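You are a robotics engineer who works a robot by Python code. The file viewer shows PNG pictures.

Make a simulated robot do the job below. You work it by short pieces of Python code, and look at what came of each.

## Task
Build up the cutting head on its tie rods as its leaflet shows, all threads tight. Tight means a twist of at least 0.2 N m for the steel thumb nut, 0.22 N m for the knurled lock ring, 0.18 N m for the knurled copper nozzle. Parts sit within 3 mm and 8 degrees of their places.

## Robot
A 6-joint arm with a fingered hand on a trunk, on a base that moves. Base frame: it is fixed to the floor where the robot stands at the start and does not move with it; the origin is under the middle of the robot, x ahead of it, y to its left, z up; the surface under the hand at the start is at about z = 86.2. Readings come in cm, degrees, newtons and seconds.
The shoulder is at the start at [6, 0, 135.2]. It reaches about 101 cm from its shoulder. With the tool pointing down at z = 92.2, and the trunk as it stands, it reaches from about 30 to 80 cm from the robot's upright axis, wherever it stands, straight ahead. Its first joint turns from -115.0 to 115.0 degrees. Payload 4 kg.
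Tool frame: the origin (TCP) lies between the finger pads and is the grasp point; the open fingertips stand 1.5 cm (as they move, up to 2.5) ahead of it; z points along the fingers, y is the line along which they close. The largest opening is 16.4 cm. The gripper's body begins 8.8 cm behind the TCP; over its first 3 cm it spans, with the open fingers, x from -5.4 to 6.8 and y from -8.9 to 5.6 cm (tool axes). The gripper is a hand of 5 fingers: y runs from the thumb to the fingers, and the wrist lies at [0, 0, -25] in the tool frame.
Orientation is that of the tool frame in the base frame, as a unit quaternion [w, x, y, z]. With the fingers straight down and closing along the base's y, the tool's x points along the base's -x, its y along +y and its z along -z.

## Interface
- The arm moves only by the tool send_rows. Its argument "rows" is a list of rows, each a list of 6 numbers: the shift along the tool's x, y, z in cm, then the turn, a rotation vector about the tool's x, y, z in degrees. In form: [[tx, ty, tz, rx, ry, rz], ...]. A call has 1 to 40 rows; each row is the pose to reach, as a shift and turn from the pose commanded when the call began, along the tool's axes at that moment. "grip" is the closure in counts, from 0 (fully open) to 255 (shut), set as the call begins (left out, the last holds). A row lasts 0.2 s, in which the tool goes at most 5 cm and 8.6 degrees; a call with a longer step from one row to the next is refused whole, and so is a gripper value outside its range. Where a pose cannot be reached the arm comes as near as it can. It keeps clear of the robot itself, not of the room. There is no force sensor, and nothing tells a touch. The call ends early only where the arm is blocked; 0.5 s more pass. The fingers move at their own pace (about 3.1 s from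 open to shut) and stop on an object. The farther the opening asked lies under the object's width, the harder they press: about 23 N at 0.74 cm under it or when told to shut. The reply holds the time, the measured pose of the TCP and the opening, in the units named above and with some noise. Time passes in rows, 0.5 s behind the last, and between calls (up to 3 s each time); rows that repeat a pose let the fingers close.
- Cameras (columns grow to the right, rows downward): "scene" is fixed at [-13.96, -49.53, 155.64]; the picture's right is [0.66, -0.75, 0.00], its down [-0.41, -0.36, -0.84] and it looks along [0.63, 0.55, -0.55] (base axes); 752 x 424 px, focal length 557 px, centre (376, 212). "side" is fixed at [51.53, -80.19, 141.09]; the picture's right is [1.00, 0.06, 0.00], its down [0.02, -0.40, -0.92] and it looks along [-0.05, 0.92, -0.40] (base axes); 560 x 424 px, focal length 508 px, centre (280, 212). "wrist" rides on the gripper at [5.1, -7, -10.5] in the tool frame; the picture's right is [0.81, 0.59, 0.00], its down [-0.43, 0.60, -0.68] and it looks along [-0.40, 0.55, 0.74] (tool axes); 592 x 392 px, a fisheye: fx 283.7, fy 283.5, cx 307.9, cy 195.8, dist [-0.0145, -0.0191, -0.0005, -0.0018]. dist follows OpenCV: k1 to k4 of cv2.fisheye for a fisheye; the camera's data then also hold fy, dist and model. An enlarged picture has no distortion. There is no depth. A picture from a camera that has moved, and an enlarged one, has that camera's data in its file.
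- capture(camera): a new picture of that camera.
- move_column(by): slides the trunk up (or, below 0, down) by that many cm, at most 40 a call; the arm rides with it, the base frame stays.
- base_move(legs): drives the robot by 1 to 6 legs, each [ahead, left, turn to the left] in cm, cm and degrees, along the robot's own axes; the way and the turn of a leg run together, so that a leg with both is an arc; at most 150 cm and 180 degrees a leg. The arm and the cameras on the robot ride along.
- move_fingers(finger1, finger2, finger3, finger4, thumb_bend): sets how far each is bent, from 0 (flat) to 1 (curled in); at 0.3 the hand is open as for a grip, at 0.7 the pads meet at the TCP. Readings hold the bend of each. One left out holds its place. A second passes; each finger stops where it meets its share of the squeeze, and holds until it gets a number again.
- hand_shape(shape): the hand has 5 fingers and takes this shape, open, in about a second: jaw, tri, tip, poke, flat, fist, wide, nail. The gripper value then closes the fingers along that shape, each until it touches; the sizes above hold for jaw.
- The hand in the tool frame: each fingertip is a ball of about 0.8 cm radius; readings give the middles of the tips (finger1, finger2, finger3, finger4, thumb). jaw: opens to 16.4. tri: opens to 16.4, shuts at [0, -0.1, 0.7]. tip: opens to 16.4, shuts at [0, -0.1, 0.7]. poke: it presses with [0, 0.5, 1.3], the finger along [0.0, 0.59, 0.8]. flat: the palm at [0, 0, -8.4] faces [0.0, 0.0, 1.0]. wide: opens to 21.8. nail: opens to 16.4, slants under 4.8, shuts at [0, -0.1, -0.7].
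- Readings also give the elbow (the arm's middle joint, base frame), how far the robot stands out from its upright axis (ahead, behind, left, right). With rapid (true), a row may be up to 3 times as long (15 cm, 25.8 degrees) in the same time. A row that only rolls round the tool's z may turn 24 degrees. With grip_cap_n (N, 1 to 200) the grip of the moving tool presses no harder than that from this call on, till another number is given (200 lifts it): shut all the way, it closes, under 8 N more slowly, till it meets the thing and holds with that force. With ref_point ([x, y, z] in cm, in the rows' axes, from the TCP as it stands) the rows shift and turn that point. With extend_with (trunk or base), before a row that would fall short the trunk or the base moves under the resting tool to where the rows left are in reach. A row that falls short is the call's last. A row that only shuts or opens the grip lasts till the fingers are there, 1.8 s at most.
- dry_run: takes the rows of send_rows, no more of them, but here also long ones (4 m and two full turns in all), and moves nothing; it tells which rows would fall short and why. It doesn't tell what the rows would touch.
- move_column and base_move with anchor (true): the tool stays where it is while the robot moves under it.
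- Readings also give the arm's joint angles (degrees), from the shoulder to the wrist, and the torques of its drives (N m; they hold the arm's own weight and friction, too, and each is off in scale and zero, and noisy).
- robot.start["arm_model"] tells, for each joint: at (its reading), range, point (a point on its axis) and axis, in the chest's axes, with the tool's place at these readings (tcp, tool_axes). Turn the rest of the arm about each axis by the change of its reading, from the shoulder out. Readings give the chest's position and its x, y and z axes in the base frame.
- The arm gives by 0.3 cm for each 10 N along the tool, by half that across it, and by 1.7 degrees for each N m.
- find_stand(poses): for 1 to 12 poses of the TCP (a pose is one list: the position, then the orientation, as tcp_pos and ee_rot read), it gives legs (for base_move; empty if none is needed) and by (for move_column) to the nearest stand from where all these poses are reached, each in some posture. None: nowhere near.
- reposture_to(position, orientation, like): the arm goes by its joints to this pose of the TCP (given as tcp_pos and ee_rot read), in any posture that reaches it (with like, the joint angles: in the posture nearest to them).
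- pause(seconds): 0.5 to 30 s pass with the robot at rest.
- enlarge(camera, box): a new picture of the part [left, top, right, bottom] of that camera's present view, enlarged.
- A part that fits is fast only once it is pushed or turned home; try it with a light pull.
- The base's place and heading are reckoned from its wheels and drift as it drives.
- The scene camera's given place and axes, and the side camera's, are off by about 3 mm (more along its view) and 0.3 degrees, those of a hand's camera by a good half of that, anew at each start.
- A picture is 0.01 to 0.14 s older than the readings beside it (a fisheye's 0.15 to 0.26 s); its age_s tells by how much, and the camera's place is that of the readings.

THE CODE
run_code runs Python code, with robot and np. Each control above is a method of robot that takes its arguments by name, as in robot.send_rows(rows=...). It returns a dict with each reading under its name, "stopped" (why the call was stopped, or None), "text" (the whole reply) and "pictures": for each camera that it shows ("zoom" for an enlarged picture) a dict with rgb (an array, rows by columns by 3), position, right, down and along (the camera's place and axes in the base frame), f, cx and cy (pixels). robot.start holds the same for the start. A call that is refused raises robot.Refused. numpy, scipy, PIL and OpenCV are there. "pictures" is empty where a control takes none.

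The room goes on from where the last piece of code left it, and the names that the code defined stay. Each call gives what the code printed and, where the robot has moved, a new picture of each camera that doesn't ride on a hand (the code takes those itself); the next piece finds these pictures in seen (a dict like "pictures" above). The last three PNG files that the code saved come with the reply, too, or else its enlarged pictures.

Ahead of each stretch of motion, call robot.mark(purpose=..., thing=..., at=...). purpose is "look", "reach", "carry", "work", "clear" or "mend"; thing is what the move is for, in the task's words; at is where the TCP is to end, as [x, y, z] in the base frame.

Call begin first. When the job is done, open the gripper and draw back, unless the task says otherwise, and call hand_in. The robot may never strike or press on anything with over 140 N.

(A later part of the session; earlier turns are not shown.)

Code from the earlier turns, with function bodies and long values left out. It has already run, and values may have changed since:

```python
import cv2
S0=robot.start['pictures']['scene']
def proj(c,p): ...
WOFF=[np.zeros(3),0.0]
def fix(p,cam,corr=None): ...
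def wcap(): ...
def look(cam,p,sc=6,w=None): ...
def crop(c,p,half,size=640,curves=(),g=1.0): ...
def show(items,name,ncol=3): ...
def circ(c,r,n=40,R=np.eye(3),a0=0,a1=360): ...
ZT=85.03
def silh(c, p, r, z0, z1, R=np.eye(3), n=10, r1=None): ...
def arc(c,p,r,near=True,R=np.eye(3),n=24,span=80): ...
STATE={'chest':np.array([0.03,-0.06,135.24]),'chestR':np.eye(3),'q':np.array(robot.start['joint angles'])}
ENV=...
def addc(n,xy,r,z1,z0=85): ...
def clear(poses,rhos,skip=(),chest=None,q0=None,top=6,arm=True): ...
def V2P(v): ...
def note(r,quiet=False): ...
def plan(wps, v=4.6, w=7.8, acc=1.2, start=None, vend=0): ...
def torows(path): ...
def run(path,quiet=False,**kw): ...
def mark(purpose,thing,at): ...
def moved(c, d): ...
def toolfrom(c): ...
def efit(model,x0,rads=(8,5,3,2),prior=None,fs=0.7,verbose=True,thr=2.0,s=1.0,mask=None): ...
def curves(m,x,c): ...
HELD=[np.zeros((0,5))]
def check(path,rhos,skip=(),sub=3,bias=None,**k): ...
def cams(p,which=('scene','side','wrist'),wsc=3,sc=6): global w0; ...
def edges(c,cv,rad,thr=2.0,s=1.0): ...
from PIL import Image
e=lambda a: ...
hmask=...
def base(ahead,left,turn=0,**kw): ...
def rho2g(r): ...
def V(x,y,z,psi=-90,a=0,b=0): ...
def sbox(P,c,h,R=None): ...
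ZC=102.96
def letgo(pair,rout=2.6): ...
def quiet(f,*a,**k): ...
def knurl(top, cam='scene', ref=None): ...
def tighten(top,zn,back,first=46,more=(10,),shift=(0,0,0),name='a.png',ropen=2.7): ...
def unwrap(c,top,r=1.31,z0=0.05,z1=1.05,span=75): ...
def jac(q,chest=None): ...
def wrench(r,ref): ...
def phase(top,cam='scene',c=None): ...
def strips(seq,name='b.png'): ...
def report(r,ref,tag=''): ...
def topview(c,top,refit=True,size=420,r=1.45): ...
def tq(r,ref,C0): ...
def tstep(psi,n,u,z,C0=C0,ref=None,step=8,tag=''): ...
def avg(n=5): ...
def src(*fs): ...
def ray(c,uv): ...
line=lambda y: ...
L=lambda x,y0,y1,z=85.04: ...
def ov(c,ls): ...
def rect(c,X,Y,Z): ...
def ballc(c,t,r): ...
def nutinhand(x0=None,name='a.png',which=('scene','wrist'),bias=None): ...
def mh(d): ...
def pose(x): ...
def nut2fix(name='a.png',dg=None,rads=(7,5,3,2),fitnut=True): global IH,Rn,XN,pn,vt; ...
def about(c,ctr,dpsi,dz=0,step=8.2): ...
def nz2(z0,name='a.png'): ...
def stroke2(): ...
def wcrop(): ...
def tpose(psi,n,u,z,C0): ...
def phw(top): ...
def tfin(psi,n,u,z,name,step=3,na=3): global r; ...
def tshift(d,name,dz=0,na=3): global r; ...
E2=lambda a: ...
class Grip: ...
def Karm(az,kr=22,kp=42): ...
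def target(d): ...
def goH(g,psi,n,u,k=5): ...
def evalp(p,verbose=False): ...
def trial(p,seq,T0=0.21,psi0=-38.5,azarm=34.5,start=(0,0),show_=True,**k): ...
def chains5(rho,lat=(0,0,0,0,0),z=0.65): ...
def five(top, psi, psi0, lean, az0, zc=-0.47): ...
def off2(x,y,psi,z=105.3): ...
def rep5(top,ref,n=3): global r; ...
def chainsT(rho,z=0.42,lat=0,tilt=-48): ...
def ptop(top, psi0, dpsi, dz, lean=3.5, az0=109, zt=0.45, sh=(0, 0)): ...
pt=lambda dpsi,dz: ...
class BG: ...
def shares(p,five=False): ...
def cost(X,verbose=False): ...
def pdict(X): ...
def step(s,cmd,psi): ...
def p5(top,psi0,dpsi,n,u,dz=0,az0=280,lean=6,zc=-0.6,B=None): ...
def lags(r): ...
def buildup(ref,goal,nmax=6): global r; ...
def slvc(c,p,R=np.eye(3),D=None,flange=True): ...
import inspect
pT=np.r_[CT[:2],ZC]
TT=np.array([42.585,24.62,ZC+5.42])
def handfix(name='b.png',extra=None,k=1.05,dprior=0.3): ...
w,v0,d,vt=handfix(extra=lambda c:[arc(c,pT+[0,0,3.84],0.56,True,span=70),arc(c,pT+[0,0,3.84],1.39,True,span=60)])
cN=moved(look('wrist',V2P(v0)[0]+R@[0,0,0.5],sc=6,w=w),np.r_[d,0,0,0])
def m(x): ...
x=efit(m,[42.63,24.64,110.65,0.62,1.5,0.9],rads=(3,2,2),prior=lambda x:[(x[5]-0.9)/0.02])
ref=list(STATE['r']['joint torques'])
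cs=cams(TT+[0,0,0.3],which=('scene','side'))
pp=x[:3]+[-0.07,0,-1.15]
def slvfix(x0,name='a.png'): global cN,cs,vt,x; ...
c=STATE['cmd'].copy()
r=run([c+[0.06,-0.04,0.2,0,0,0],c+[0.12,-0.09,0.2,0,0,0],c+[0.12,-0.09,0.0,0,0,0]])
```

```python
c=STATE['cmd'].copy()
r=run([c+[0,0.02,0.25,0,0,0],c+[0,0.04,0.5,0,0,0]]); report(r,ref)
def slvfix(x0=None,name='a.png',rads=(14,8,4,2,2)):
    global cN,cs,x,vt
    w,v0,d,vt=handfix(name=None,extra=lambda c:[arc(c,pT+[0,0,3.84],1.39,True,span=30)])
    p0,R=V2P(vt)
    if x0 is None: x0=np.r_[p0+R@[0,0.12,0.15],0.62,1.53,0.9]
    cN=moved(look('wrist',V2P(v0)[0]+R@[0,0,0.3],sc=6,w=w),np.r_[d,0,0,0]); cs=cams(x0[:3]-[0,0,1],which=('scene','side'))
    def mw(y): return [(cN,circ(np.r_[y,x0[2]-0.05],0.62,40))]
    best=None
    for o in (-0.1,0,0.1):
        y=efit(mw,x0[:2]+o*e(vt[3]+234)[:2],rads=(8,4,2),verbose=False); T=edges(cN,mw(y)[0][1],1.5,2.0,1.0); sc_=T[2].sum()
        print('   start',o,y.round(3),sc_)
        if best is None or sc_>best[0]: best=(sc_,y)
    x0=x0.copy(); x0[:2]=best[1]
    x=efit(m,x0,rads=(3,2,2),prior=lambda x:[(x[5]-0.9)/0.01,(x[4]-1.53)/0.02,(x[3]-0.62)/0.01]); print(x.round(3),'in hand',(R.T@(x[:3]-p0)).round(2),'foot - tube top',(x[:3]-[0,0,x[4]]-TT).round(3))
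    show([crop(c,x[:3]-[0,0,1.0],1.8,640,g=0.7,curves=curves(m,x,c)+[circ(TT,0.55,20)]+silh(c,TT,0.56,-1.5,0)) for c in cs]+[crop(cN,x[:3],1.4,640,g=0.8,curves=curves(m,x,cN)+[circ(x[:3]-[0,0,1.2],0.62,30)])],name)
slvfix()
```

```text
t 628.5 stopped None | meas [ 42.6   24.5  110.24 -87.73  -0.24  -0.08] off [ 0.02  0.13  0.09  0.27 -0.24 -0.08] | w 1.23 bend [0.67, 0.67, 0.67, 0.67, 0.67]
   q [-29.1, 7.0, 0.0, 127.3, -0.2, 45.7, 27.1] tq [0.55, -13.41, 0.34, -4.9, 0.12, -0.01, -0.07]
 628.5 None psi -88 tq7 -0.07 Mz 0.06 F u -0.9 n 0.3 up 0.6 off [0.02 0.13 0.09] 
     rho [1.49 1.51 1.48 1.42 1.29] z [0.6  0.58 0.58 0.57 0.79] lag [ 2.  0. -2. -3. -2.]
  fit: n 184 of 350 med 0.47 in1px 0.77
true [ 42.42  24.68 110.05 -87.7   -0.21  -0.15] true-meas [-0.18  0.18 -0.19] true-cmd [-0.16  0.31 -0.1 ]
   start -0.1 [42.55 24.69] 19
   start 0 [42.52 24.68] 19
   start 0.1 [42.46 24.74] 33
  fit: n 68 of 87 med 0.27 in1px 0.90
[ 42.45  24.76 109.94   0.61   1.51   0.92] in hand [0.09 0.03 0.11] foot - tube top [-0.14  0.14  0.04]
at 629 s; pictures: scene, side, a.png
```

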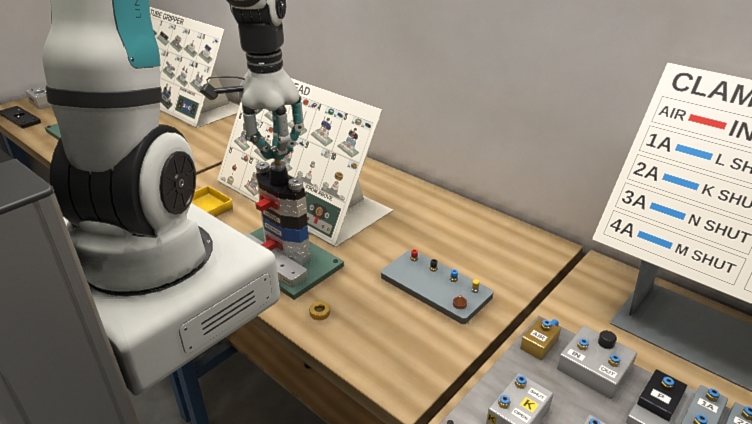

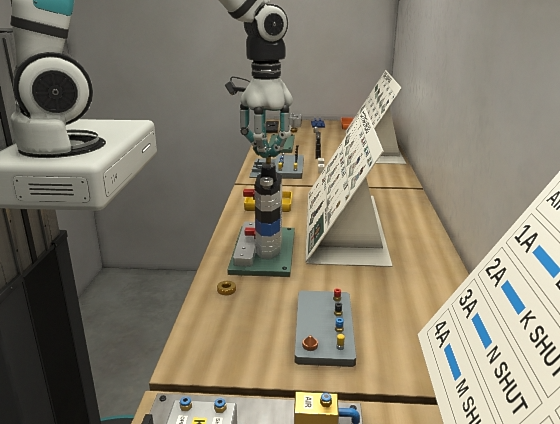

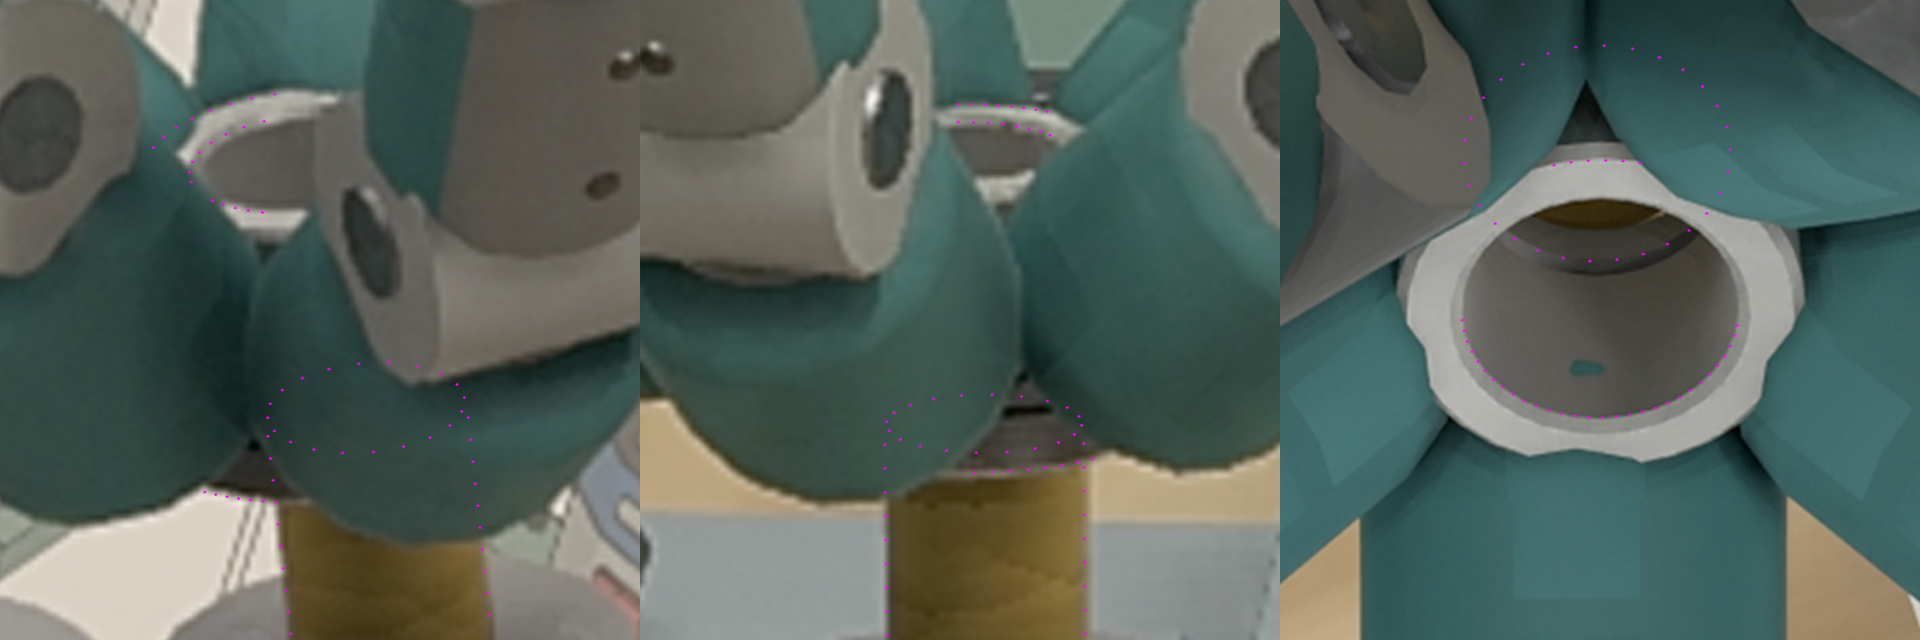

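```python
slvfix()
```

```text
fit: n 184 of 350 med 0.47 in1px 0.77
true [ 42.41  24.68 110.05 -87.7   -0.21  -0.15] true-meas [-0.19  0.18 -0.19] true-cmd [-0.16  0.31 -0.1 ]
   start -0.1 [42.55 24.69] 18
   start 0 [42.53 24.68] 20
   start 0.1 [42.46 24.75] 32
  fit: n 68 of 87 med 0.25 in1px 0.91
[ 42.45  24.76 109.94   0.61   1.52   0.92] in hand [0.08 0.03 0.12] foot - tube top [-0.14  0.14  0.04]
at 629 s; pictures: a.png
```

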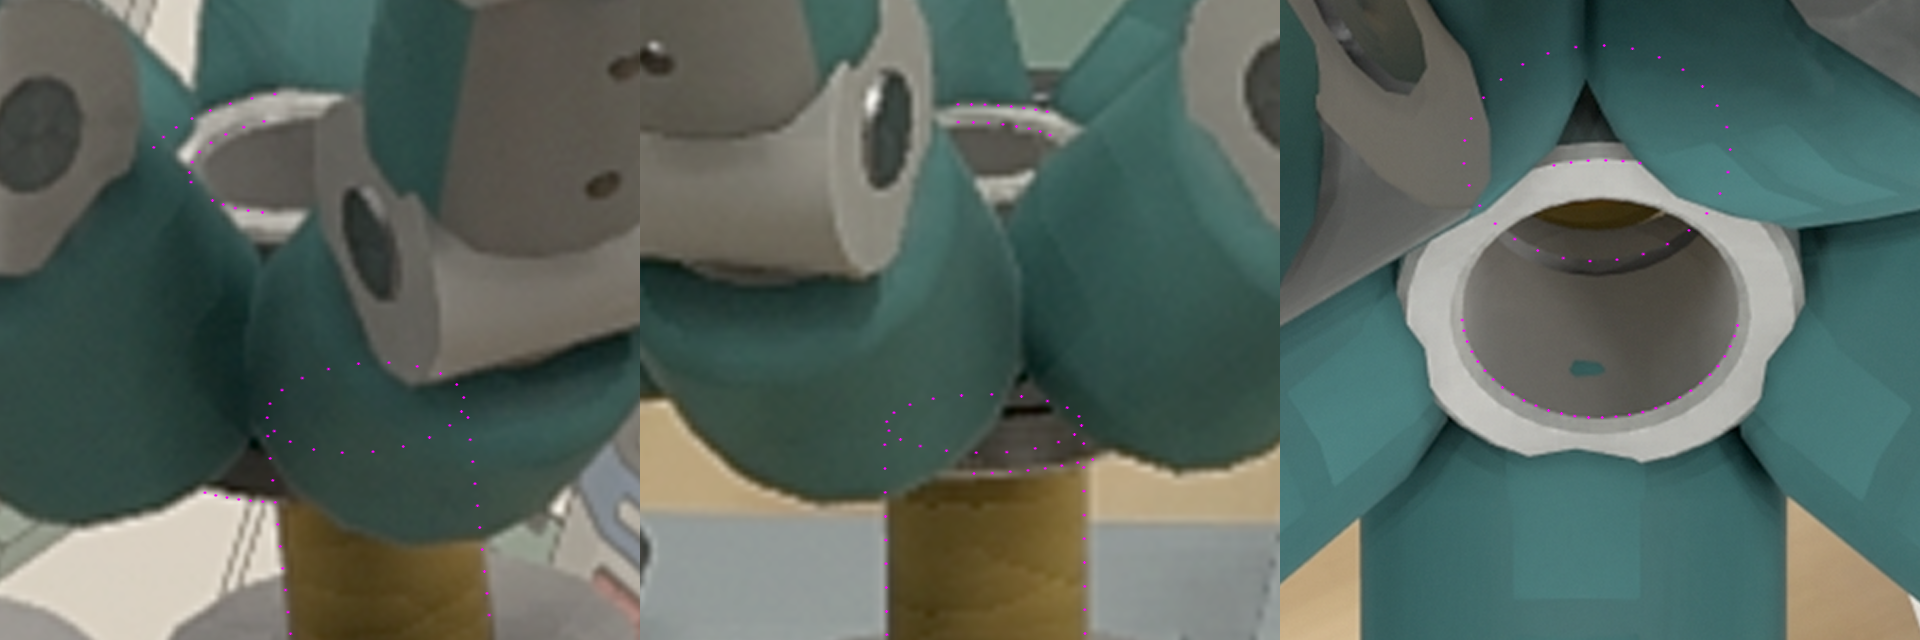

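```python
c=STATE['cmd'].copy()
r=run([c+[0.06,-0.07,0.12,0,0,0],c+[0.11,-0.13,0.12,0,0,0],c+[0.11,-0.13,-0.1,0,0,0],c+[0.11,-0.13,-0.3,0,0,0],c+[0.11,-0.13,-0.5,0,0,0]]); report(r,ref)
slvfix()
```

```text
t 630.0 stopped None | meas [ 42.63  24.33 109.68 -87.73  -0.08  -0.08] off [-0.06  0.09  0.03  0.27 -0.08 -0.08] | w 1.17 bend [0.67, 0.66, 0.67, 0.67, 0.68]
   q [-28.8, 7.6, 0.0, 127.4, -0.1, 44.9, 26.7] tq [0.33, -14.05, 0.36, -4.63, 0.05, -0.09, 0.0]
 630.0 None psi -88 tq7 0.00 Mz -0.00 F u -1.1 n 0.3 up 0.3 off [-0.06  0.09  0.03] 
     rho [1.35 1.57 1.44 1.34 1.29] z [0.61 0.58 0.69 0.72 0.79] lag [ 4. -2.  5.  2. -2.]
  fit: n 180 of 350 med 0.48 in1px 0.77
true [ 42.55  24.56 109.65 -87.72  -0.06  -0.1 ] true-meas [-0.08  0.23 -0.03] true-cmd [-0.14  0.33  0.  ]
   start -0.1 [42.7  24.57] 13
   start 0 [42.62 24.6 ] 18
   start 0.1 [42.62 24.62] 17
  fit: n 52 of 87 med 0.46 in1px 0.79
[ 42.67  24.56 109.42   0.63   1.52   0.91] in hand [-0.01  0.12  0.24] foot - tube top [ 0.08 -0.06 -0.48]
at 630 s; pictures: scene, side, a.png
```

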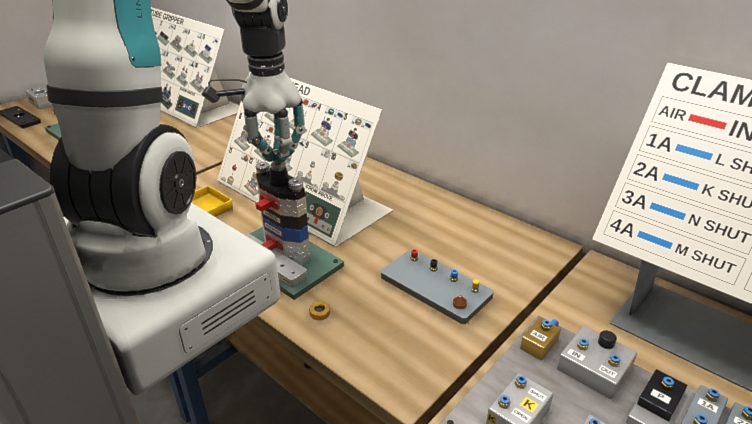

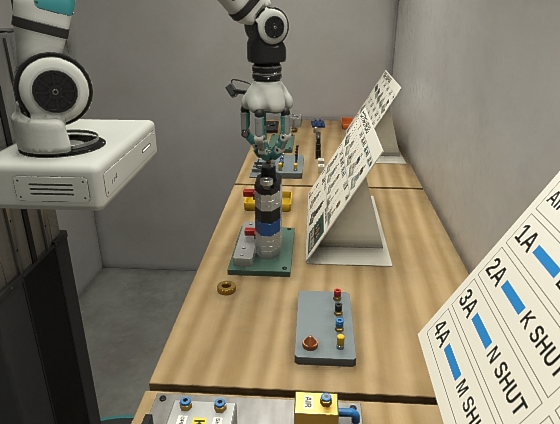

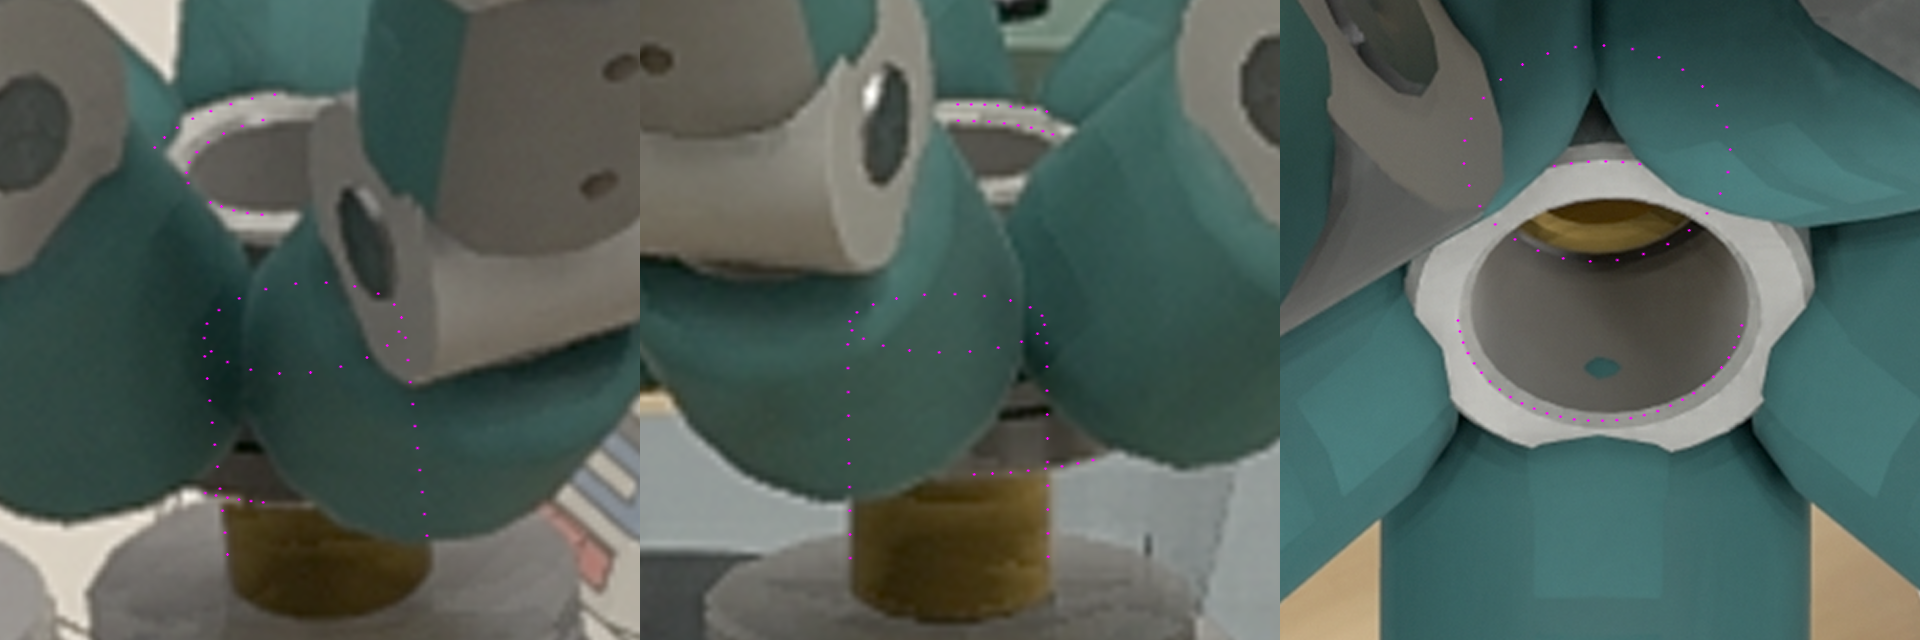

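```python
c=STATE['cmd'].copy()
r=run(plan([c+[-0.03,0.02,-1.3,0,0,0]],v=0.35,acc=0.5)); report(r,ref)
slvfix(np.r_[42.6,24.6,ZC+3.84+1.55,0.62,1.53,0.9])
```

```text
t 631.3 stopped None | meas [ 42.65  24.38 108.58 -87.73  -0.09  -0.24] off [-0.01  0.12  0.23  0.27 -0.09 -0.24] | w 1.11 bend [0.67, 0.66, 0.67, 0.67, 0.68]
   q [-28.9, 8.9, 0.0, 127.8, -0.1, 43.1, 26.8] tq [-0.74, -11.08, 0.3, -3.43, 0.28, -0.07, 0.04]
 631.3 None psi -88 tq7 0.04 Mz -0.03 F u 0.7 n -0.1 up -4.9 off [-0.01  0.12  0.23] 
     rho [1.37 1.57 1.5  1.34 1.29] z [0.67 0.58 0.71 0.72 0.79] lag [-1. -2. -1.  2. -2.]
  fit: n 165 of 350 med 0.50 in1px 0.81
true [ 42.53  24.51 108.43 -87.81  -0.1   -0.18] true-meas [-0.12  0.13 -0.15] true-cmd [-0.12  0.26  0.08]
   start -0.1 [42.65 24.55] 16
   start 0 [42.57 24.64] 27
   start 0.1 [42.57 24.64] 26
  fit: n 61 of 87 med 0.25 in1px 0.87
[ 42.55  24.63 108.36   0.6    1.52   0.89] in hand [0.11 0.02 0.07] foot - tube top [-0.03  0.01 -1.55]
at 631 s; pictures: scene, side, a.png
```

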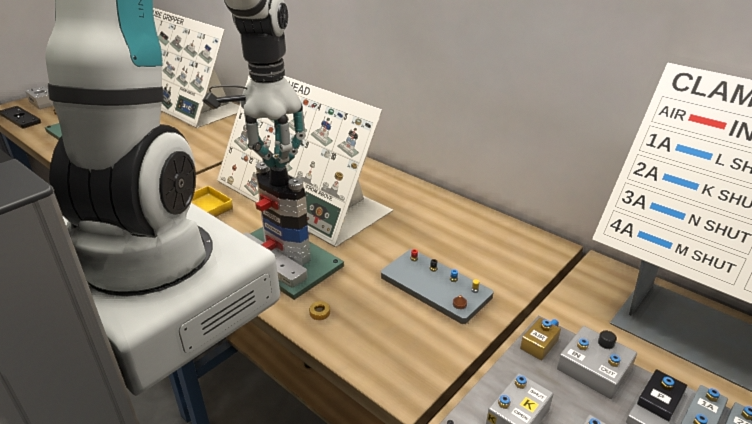

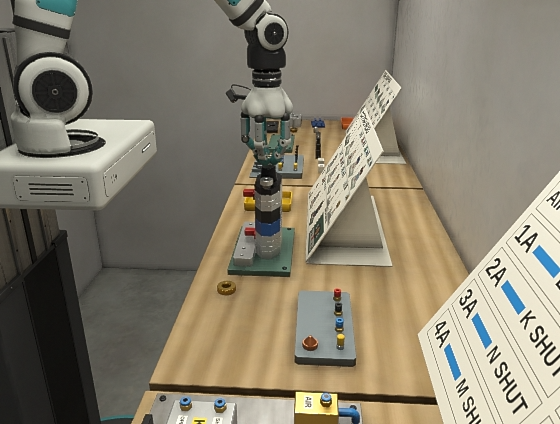

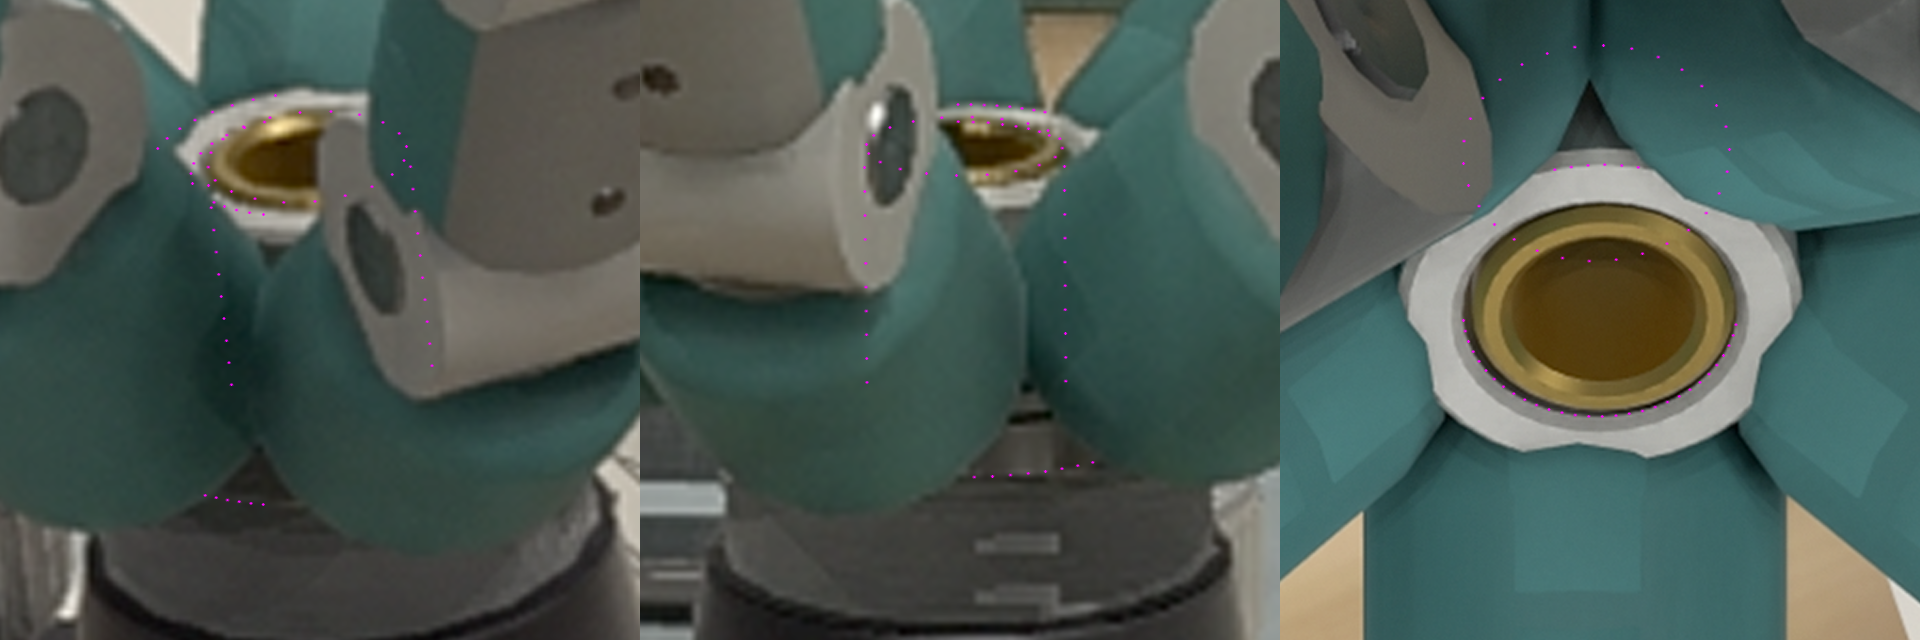

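```python
LK=np.array([35.25,7.55,ZT+1.25])
cs=cams(LK-[0,0,0.6],which=('scene','side'))
def m(x): return [(c,cv) for c in cs for cv in silh(c,x[:3],x[3],-x[4]+0.15,-0.15)+[arc(c,x[:3],x[3]-0.08,False),circ(x[:3],x[5],30),arc(c,x[:3]-[0,0,x[4]],x[3]-0.05,True)]]
x=efit(m,np.r_[LK,1.88,1.25,1.0],rads=(8,5,3,2)); print(x); LKx=x.copy()
z=robot.enlarge(camera='scene',box=[318,160,348,200])['pictures']['zoom']
show([crop(c,LK-[0,0,0.6],2.6,640,g=0.7,curves=curves(m,x,c)) for c in cs]+[(cv2.resize(z['rgb'],(640,640)),None)],'a.png'); print(z['rgb'].shape)
```

```text
fit: n 191 of 196 med 0.24 in1px 0.96
[35.24  7.54 86.29  1.89  1.27  1.01]
(424, 752, 3)
at 631 s; pictures: a.png
```

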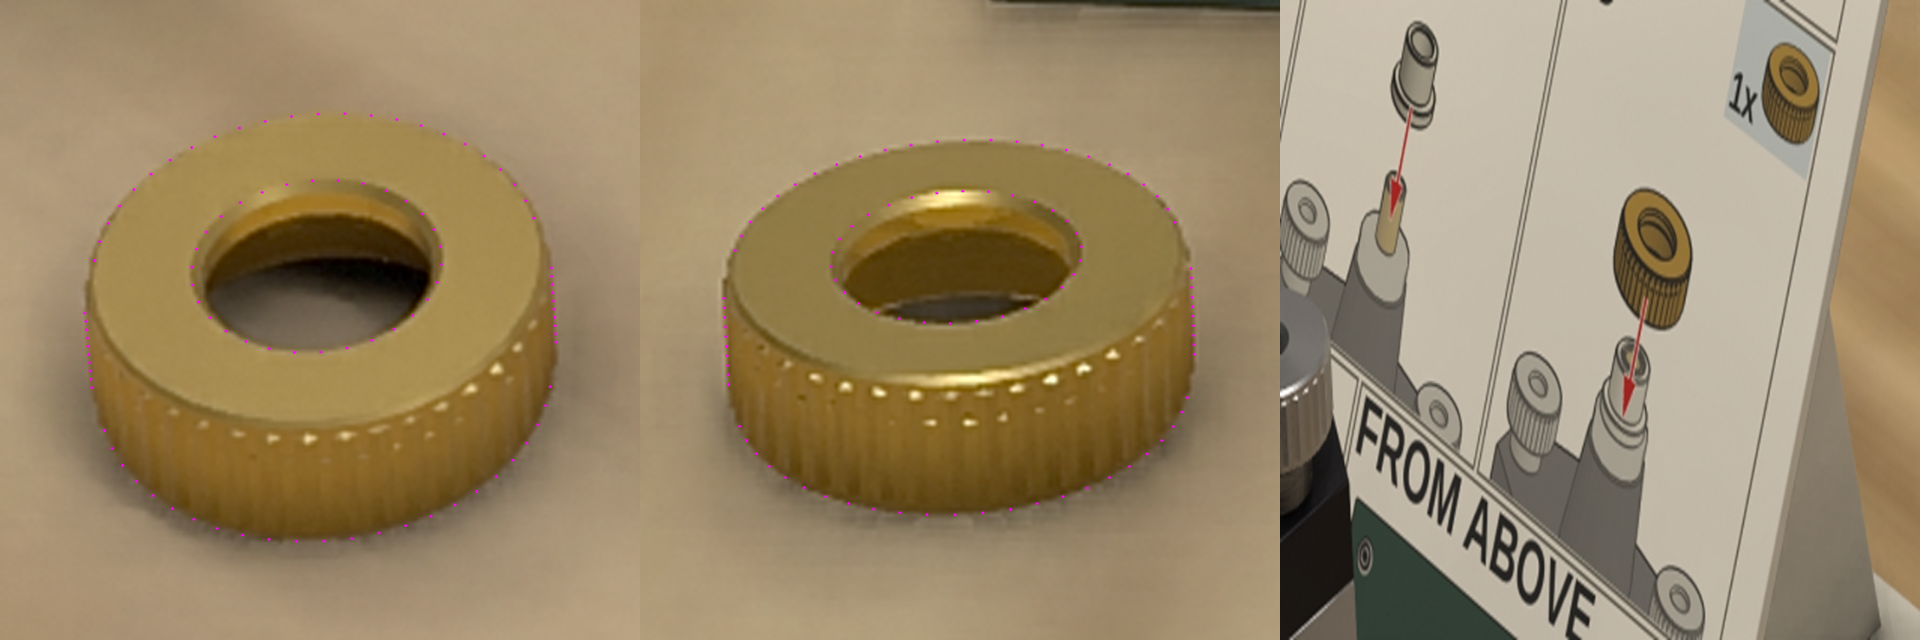

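```python
LK=np.array([35.24,7.54,86.30]); HELD[0]=np.zeros((0,5))
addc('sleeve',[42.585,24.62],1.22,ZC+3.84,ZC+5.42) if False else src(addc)
c=STATE['cmd'].copy()
gl=V(LK[0]+0.05,LK[1]-0.1,ZT+0.97+0.65+0.05,-20)
path=plan([(c+[0,0,4.0,6,0,0],2.0,1.5),(V(37.5,10,110,-50),7),gl+[0,0,2.6,0,0,0]]); path=np.vstack([c,c,path]); print(path.round(1))
check(path,chains5(3.3),top=6)
```

```text
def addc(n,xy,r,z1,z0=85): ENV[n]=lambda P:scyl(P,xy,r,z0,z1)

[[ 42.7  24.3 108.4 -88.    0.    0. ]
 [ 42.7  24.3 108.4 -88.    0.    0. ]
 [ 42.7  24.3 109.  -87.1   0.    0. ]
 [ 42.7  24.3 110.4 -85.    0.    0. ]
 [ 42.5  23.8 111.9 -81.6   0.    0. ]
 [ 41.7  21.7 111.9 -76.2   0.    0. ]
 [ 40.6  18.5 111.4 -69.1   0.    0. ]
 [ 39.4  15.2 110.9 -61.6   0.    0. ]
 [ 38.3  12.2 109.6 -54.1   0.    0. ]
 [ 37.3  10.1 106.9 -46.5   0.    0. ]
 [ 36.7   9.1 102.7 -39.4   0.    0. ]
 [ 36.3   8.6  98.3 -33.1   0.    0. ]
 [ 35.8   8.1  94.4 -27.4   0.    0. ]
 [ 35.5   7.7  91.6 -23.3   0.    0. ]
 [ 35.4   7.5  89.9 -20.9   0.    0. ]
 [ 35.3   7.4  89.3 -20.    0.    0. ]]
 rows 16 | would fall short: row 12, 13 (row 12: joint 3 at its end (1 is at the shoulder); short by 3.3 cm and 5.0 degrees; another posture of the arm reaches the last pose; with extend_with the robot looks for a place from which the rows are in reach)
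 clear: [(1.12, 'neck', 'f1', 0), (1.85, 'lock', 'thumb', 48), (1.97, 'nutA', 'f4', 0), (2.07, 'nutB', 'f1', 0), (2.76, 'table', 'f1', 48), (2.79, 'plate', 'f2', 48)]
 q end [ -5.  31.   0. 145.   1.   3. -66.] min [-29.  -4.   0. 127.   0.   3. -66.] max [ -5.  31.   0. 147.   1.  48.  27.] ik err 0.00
at 631 s; pictures: scene, side
```

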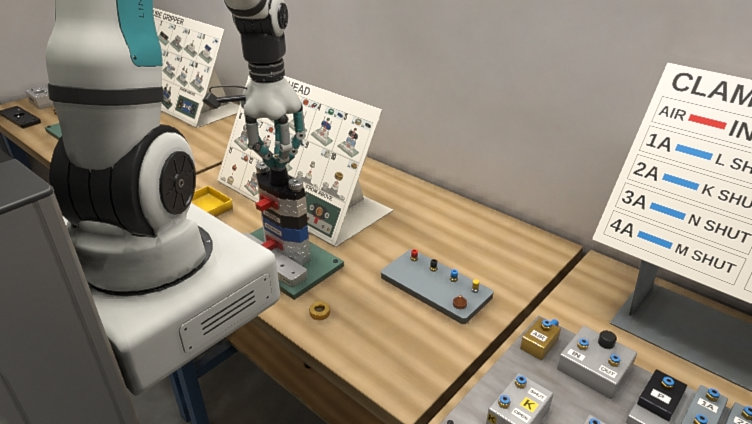

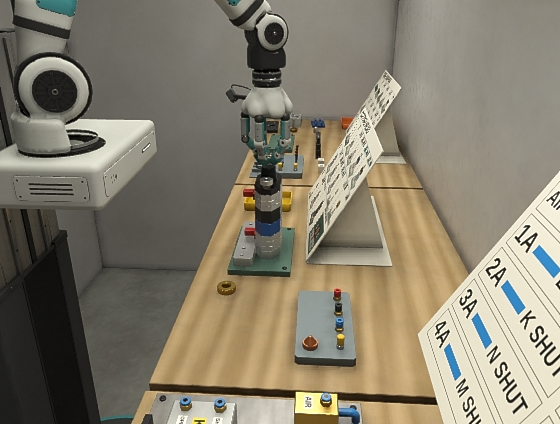

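```python
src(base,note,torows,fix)
print(WOFF)
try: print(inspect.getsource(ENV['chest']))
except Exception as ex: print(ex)
c_=fix(S0,'scene')
for p in [(37.4,32.65,88.34),(37.4,29.5,88.34),(37.4,19.9,88.34),(37.4,32.65,90.5)]: print(p,proj(c_,np.array(p)))
g_=np.array([[x,y,z] for x in np.arange(0,40,0.5) for y in np.arange(-30,40,0.5) for z in np.arange(100,135,0.5)]); ins=g_[ENV['chest'](g_)<=0]; print(ins.min(0),ins.max(0))
z=robot.enlarge(camera='scene',box=[190,190,330,310])['pictures']['zoom']; Image.fromarray(z['rgb']).save('a.png')
```

```text
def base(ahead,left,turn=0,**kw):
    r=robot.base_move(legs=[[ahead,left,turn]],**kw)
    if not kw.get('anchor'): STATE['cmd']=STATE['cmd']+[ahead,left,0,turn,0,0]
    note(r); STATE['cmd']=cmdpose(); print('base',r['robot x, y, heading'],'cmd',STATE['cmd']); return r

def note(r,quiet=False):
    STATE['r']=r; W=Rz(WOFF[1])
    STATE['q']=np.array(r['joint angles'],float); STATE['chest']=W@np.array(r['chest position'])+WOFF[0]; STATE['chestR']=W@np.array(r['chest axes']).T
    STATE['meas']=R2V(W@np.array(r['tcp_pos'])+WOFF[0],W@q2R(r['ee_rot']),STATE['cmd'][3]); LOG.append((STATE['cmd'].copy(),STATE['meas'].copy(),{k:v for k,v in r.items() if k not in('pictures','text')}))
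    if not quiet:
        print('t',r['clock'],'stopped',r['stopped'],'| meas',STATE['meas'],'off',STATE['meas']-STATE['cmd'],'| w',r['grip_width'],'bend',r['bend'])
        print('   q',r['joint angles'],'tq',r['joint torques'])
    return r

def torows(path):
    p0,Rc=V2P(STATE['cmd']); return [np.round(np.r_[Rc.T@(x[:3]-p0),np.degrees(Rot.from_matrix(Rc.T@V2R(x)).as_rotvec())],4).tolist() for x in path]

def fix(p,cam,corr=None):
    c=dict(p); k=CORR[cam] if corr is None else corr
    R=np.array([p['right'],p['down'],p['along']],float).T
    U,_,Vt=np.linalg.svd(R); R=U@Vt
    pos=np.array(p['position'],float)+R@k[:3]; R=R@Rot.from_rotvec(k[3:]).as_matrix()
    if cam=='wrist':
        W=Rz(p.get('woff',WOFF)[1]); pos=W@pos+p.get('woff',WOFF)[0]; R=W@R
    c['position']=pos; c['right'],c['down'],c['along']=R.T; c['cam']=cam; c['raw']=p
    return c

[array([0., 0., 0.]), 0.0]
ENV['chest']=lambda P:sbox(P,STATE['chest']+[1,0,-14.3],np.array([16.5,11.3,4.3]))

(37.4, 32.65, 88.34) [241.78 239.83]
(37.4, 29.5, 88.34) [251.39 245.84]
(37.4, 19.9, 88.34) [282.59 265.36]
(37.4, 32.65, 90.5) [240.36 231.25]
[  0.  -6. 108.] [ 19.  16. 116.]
at 631 s; pictures: a.png
```

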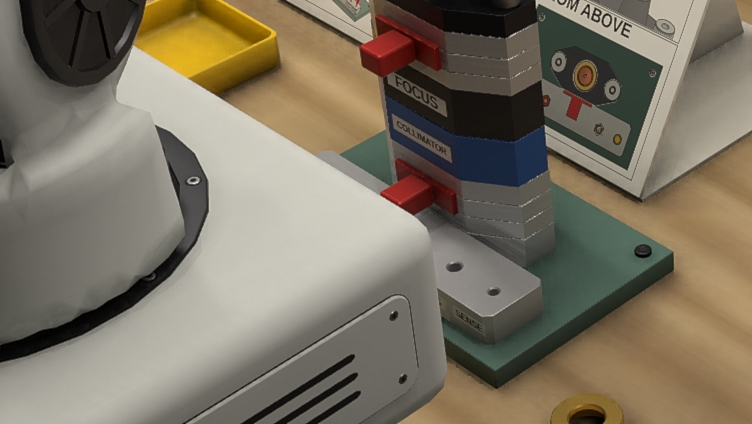

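```python
cp=c_['position']
for back in (0,2,3,4,5,6):
    out=[]
    for p in [(37.4,32.65,88.34),(37.4,29.5,88.34),(36.2,33.5,88.3),(37.4,32.65,91.5)]:
        t=np.linspace(0,1,600)[:,None]; P=cp*(1-t)+np.array(p)*t
        out.append(round(float(sbox(P,STATE['chest']+[1-back,0,-14.3],np.array([16.5,11.3,4.3])).min()),2))
    print(back,out)
for back in (3,4,5):
    print('back',back)
    for v in (gl,gl+[0,0,10,0,0,0],gl+[2,2,20,0,0,0],V(42.6,24.6,108.5,-20),V(52.3,-11.2,88,-90),V(57.3,-11.25,89,-90),V(37.4,32.65,90,-90,0,-24)):
        q=clear([V2P(v)],chains5(2.5),tuple(ENV.keys())[1:],chest=STATE['chest']-[back,0,0],top=0)
```

```text
0 [-1.63, -1.63, -2.09, -0.78]
2 [-0.51, -0.51, -0.93, 0.43]
3 [0.06, 0.06, -0.35, 1.21]
4 [0.84, 0.84, 0.27, 1.99]
5 [1.64, 1.64, 1.08, 2.77]
6 [2.44, 2.44, 1.88, 3.55]
back 3
 clear: []
 q end [ -5.  38.   0. 139.   1.   3. -67.] min [ -5.  38.   0. 139.   1.   3. -67.] max [ -5.  38.   0. 139.   1.   3. -67.] ik err 0.00
 clear: []
 q end [ -5.  17.   0. 144.   0.  19. -66.] min [ -5.  17.   0. 144.   0.  19. -66.] max [ -5.  17.   0. 144.   0.  19. -66.] ik err 0.00
 clear: []
 q end [ -8.   2.   0. 140.   0.  38. -62.] min [ -8.   2.   0. 140.   0.  38. -62.] max [ -8.   2.   0. 140.   0.  38. -62.] ik err 0.00
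 clear: []
 q end [-27.  13.   0. 122.   0.  44. -43.] min [-27.  13.   0. 122.   0.  44. -43.] max [-27.  13.   0. 122.   0.  44. -43.] ik err 0.00
 clear: []
 q end [ 19.  48.   0. 105.   0.  27. -19.] min [ 19.  48.   0. 105.   0.  27. -19.] max [ 19.  48.   0. 105.   0.  27. -19.] ik err 0.00
 clear: []
 q end [ 17.  51.   0.  96.   0.  33. -17.] min [ 17.  51.   0.  96.   0.  33. -17.] max [ 17.  51.   0.  96.   0.  33. -17.] ik err 0.00
 clear: []
 q end [ -51.   38.    0.  132. -105.   19.  154.] min [ -51.   38.    0.  132. -105.   19.  154.] max [ -51.   38.    0.  132. -105.   19.  154.] ik err 0.00
back 4
 clear: []
 q end [ -4.  38.   0. 137.   1.   5. -67.] min [ -4.  38.   0. 137.   1.   5. -67.] max [ -4.  38.   0. 137.   1.   5. -67.] ik err 0.00
 clear: []
 q end [ -4.  18.   0. 142.   0.  19. -66.] min [ -4.  18.   0. 142.   0.  19. -66.] max [ -4.  18.   0. 142.   0.  19. -66.] ik err 0.00
 clear: []
 q end [ -7.   4.   0. 138.   0.  38. -63.] min [ -7.   4.   0. 138.   0.  38. -63.] max [ -7.   4.   0. 138.   0.  38. -63.] ik err 0.00
 clear: []
 q end [-27.  14.   0. 121.   0.  45. -43.] min [-27.  14.   0. 121.   0.  45. -43.] max [-27.  14.   0. 121.   0.  45. -43.] ik err 0.00
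 clear: []
 q end [ 18.  48.   0. 104.   0.  28. -18.] min [ 18.  48.   0. 104.   0.  28. -18.] max [ 18.  48.   0. 104.   0.  28. -18.] ik err 0.00
 clear: []
 q end [ 17.  52.   0.  94.   0.  35. -17.] min [ 17.  52.   0.  94.   0.  35. -17.] max [ 17.  52.   0.  94.   0.  35. -17.] ik err 0.00
 clear: []
 q end [ -49.   38.    0.  131. -105.   19.  152.] min [ -49.   38.    0.  131. -105.   19.  152.] max [ -49.   38.    0.  131. -105.   19.  152.] ik err 0.00
back 5
 clear: []
 q end [ -4.  38.   0. 136.   1.   6. -66.] min [ -4.  38.   0. 136.   1.   6. -66.] max [ -4.  38.   0. 136.   1.   6. -66.] ik err 0.00
 clear: []
 q end [ -4.  19.   0. 141.   0.  20. -66.] min [ -4.  19.   0. 141.   0.  20. -66.] max [ -4.  19.   0. 141.   0.  20. -66.] ik err 0.00
 clear: []
 q end [ -7.   5.   0. 137.   0.  38. -63.] min [ -7.   5.   0. 137.   0.  38. -63.] max [ -7.   5.   0. 137.   0.  38. -63.] ik err 0.00
 clear: []
 q end [-26.  16.   0. 119.   0.  45. -44.] min [-26.  16.   0. 119.   0.  45. -44.] max [-26.  16.   0. 119.   0.  45. -44.] ik err 0.00
 clear: []
 q end [ 18.  49.   0. 102.   0.  29. -18.] min [ 18.  49.   0. 102.   0.  29. -18.] max [ 18.  49.   0. 102.   0.  29. -18.] ik err 0.00
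 clear: []
 q end [ 17.  53.   0.  92.   0.  36. -17.] min [ 17.  53.   0.  92.   0.  36. -17.] max [ 17.  53.   0.  92.   0.  36. -17.] ik err 0.00
 clear: []
 q end [ -48.   38.    0.  130. -104.   18.  150.] min [ -48.   38.    0.  130. -104.   18.  150.] max [ -48.   38.    0.  130. -104.   18.  150.] ik err 0.00
at 631 s; pictures: none, as the robot has not moved
```

```python
c=STATE['cmd'].copy()
path=plan([(c+[0,0,4.0,6,0,0],2.0,1.5),(V(42.3,14,112,-58),4),V(41.6,8.5,106,-44)]); path=np.vstack([c,c,path])
mark('clear','ceramic sleeve',[41.6,8.5,106])
r=run(path,grip=rho2g(3.3),grip_cap_n=200)
mark('reach','knurled lock ring',[35.25,7.55,86.7])
base(-6,0)
path=plan([gl+[0,0,2.6,0,0,0]]); check(path,chains5(3.3),top=4)
show([crop(c,TT-[0,0,1.2],2.6,640,g=0.7) for c in cams(TT-[0,0,1.2],which=('scene','side'))],'a.png')
```

```text
t 635.5 stopped None | meas [ 41.68   8.35 106.08 -44.16  -0.11  -0.04] off [ 0.08 -0.15  0.08 -0.16 -0.11 -0.04] | w 4.85 bend [0.58, 0.57, 0.58, 0.58, 0.58]
   q [-5.6, 4.3, 0.0, 138.5, 0.2, 37.2, -40.4] tq [-0.65, -11.76, -0.2, -3.95, 0.09, 0.06, 0.04]
t 636.9 stopped None | meas [ 35.59   8.35 106.18 -44.16  -0.15   0.06] off [-0.01 -0.15  0.18 -0.16 -0.15  0.06] | w 4.85 bend [0.58, 0.57, 0.58, 0.58, 0.58]
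   q [-5.7, 4.3, 0.0, 138.5, 0.1, 37.1, -40.1] tq [0.09, -11.5, 0.17, -4.19, 0.13, -0.03, 0.02]
base [-4.45, 4.63, -0.1] cmd [ 35.59   8.36 106.02 -44.19  -0.02  -0.11]
 rows 8 | every row is in reach
 clear: [(1.85, 'lock', 'thumb', 24), (2.76, 'table', 'f1', 24), (2.79, 'plate', 'f2', 24), (3.26, 'manifold', 'f2', 24)]
 q end [ -4.  34.   0. 136.   0.  10. -66.] min [ -6.   5.   0. 136.   0.  10. -66.] max [ -4.  34.   0. 139.   0.  37. -40.] ik err 0.00
at 637 s; pictures: scene, side, a.png
```

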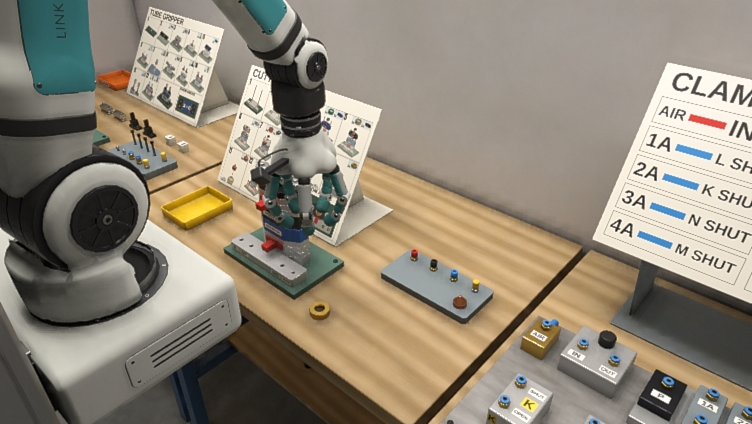

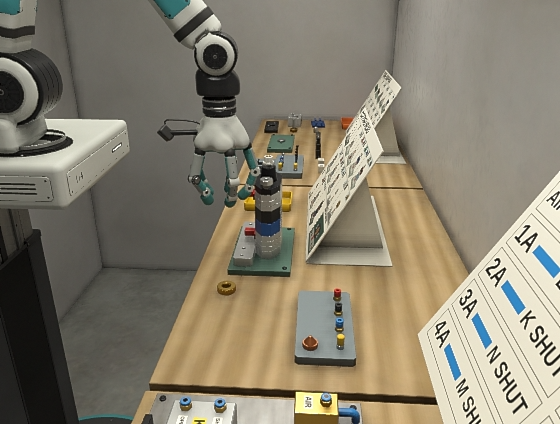

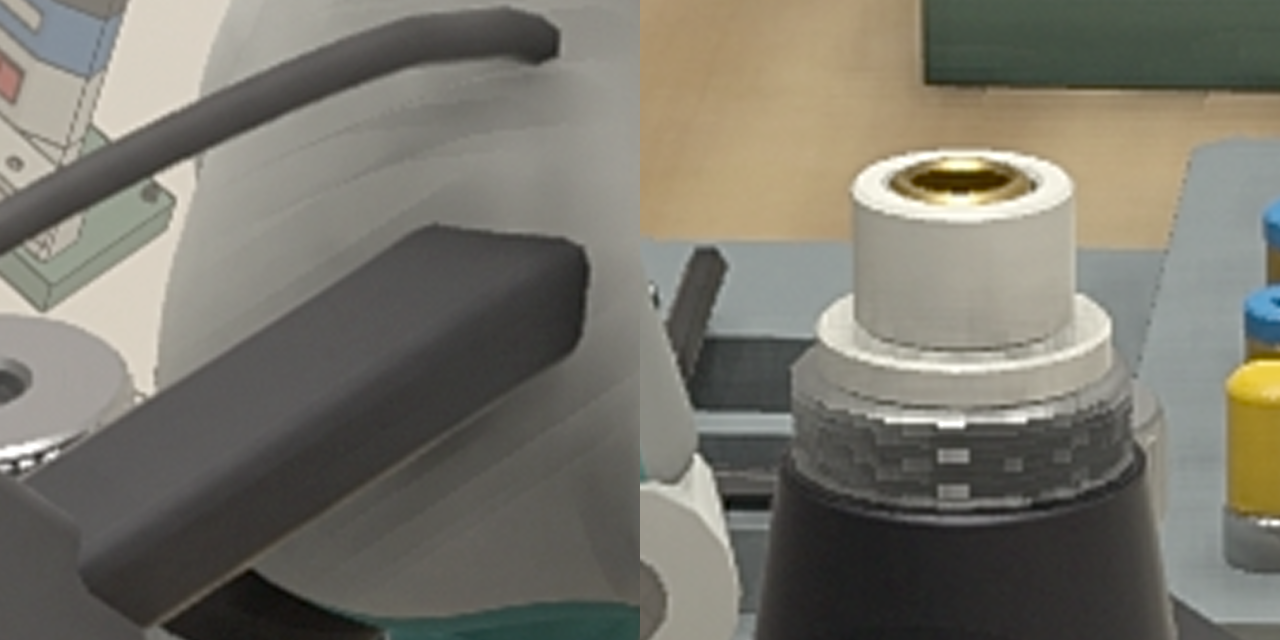

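```python
addc('sleeve',[42.585,24.62],0.92,ZC+5.42,ZC+3.84)
r=run(path)
LKD=[1.89,1.27,1.01]
def lockc(c,p,R=np.eye(3),bottom=True):
    p=np.asarray(p,float); ax=R[:,2]
    return silh(c,p,1.89,-1.12,-0.15,R)+[arc(c,p,1.81,False,R),circ(p,1.01,30,R)]+([arc(c,p-ax*1.27,1.84,True,R)] if bottom else [])
w=wcap(); v0=toolfrom(w); cw=look('wrist',LK-[0,0,0.5],sc=3.5,w=w)
def m(d): cc=moved(cw,np.r_[d,0,0,0]); return [(cc,cv) for cv in lockc(cc,LK)]
d=efit(m,[0,0.1,0.05],rads=(24,14,8,4,2),mask=hmask(v0,1.1),prior=lambda d:[(d[2]-0.05)/0.15]); vt=v0+np.r_[d,0,0,0]; print('true',vt,'true-meas',vt[:3]-STATE['meas'][:3],'true-cmd',vt[:3]-STATE['cmd'][:3])
p0,R=V2P(vt); Tw=np.array(r['fingertips'])@R.T+p0
cs=cams(LK+[0,0,1.2],which=('scene','side'))
show([crop(c,LK+[0,0,1.2],4.5,640,g=0.8,curves=[ballc(c,t,0.8) for t in Tw]) for c in cs]+[crop(moved(cw,np.r_[d,0,0,0]),LK-[0,0,0.5],3,640,g=0.8,curves=curves(m,d,cw))],'a.png')
```

```text
t 639.0 stopped None | meas [ 35.29   7.48  89.48 -19.92   0.13  -0.09] off [ 0.    0.04  0.18  0.08  0.13 -0.09] | w 4.85 bend [0.58, 0.57, 0.58, 0.58, 0.58]
   q [-4.1, 33.0, 0.0, 136.4, 1.3, 10.6, -67.3] tq [-0.01, -16.71, 0.12, -1.3, 0.23, -0.06, -0.03]
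  fit: n 65 of 98 med 0.26 in1px 0.92
true [ 35.26   7.72  89.53 -19.9    0.07  -0.21] true-meas [-0.03  0.24  0.05] true-cmd [-0.03  0.28  0.23]
at 639 s; pictures: scene, side, a.png
```

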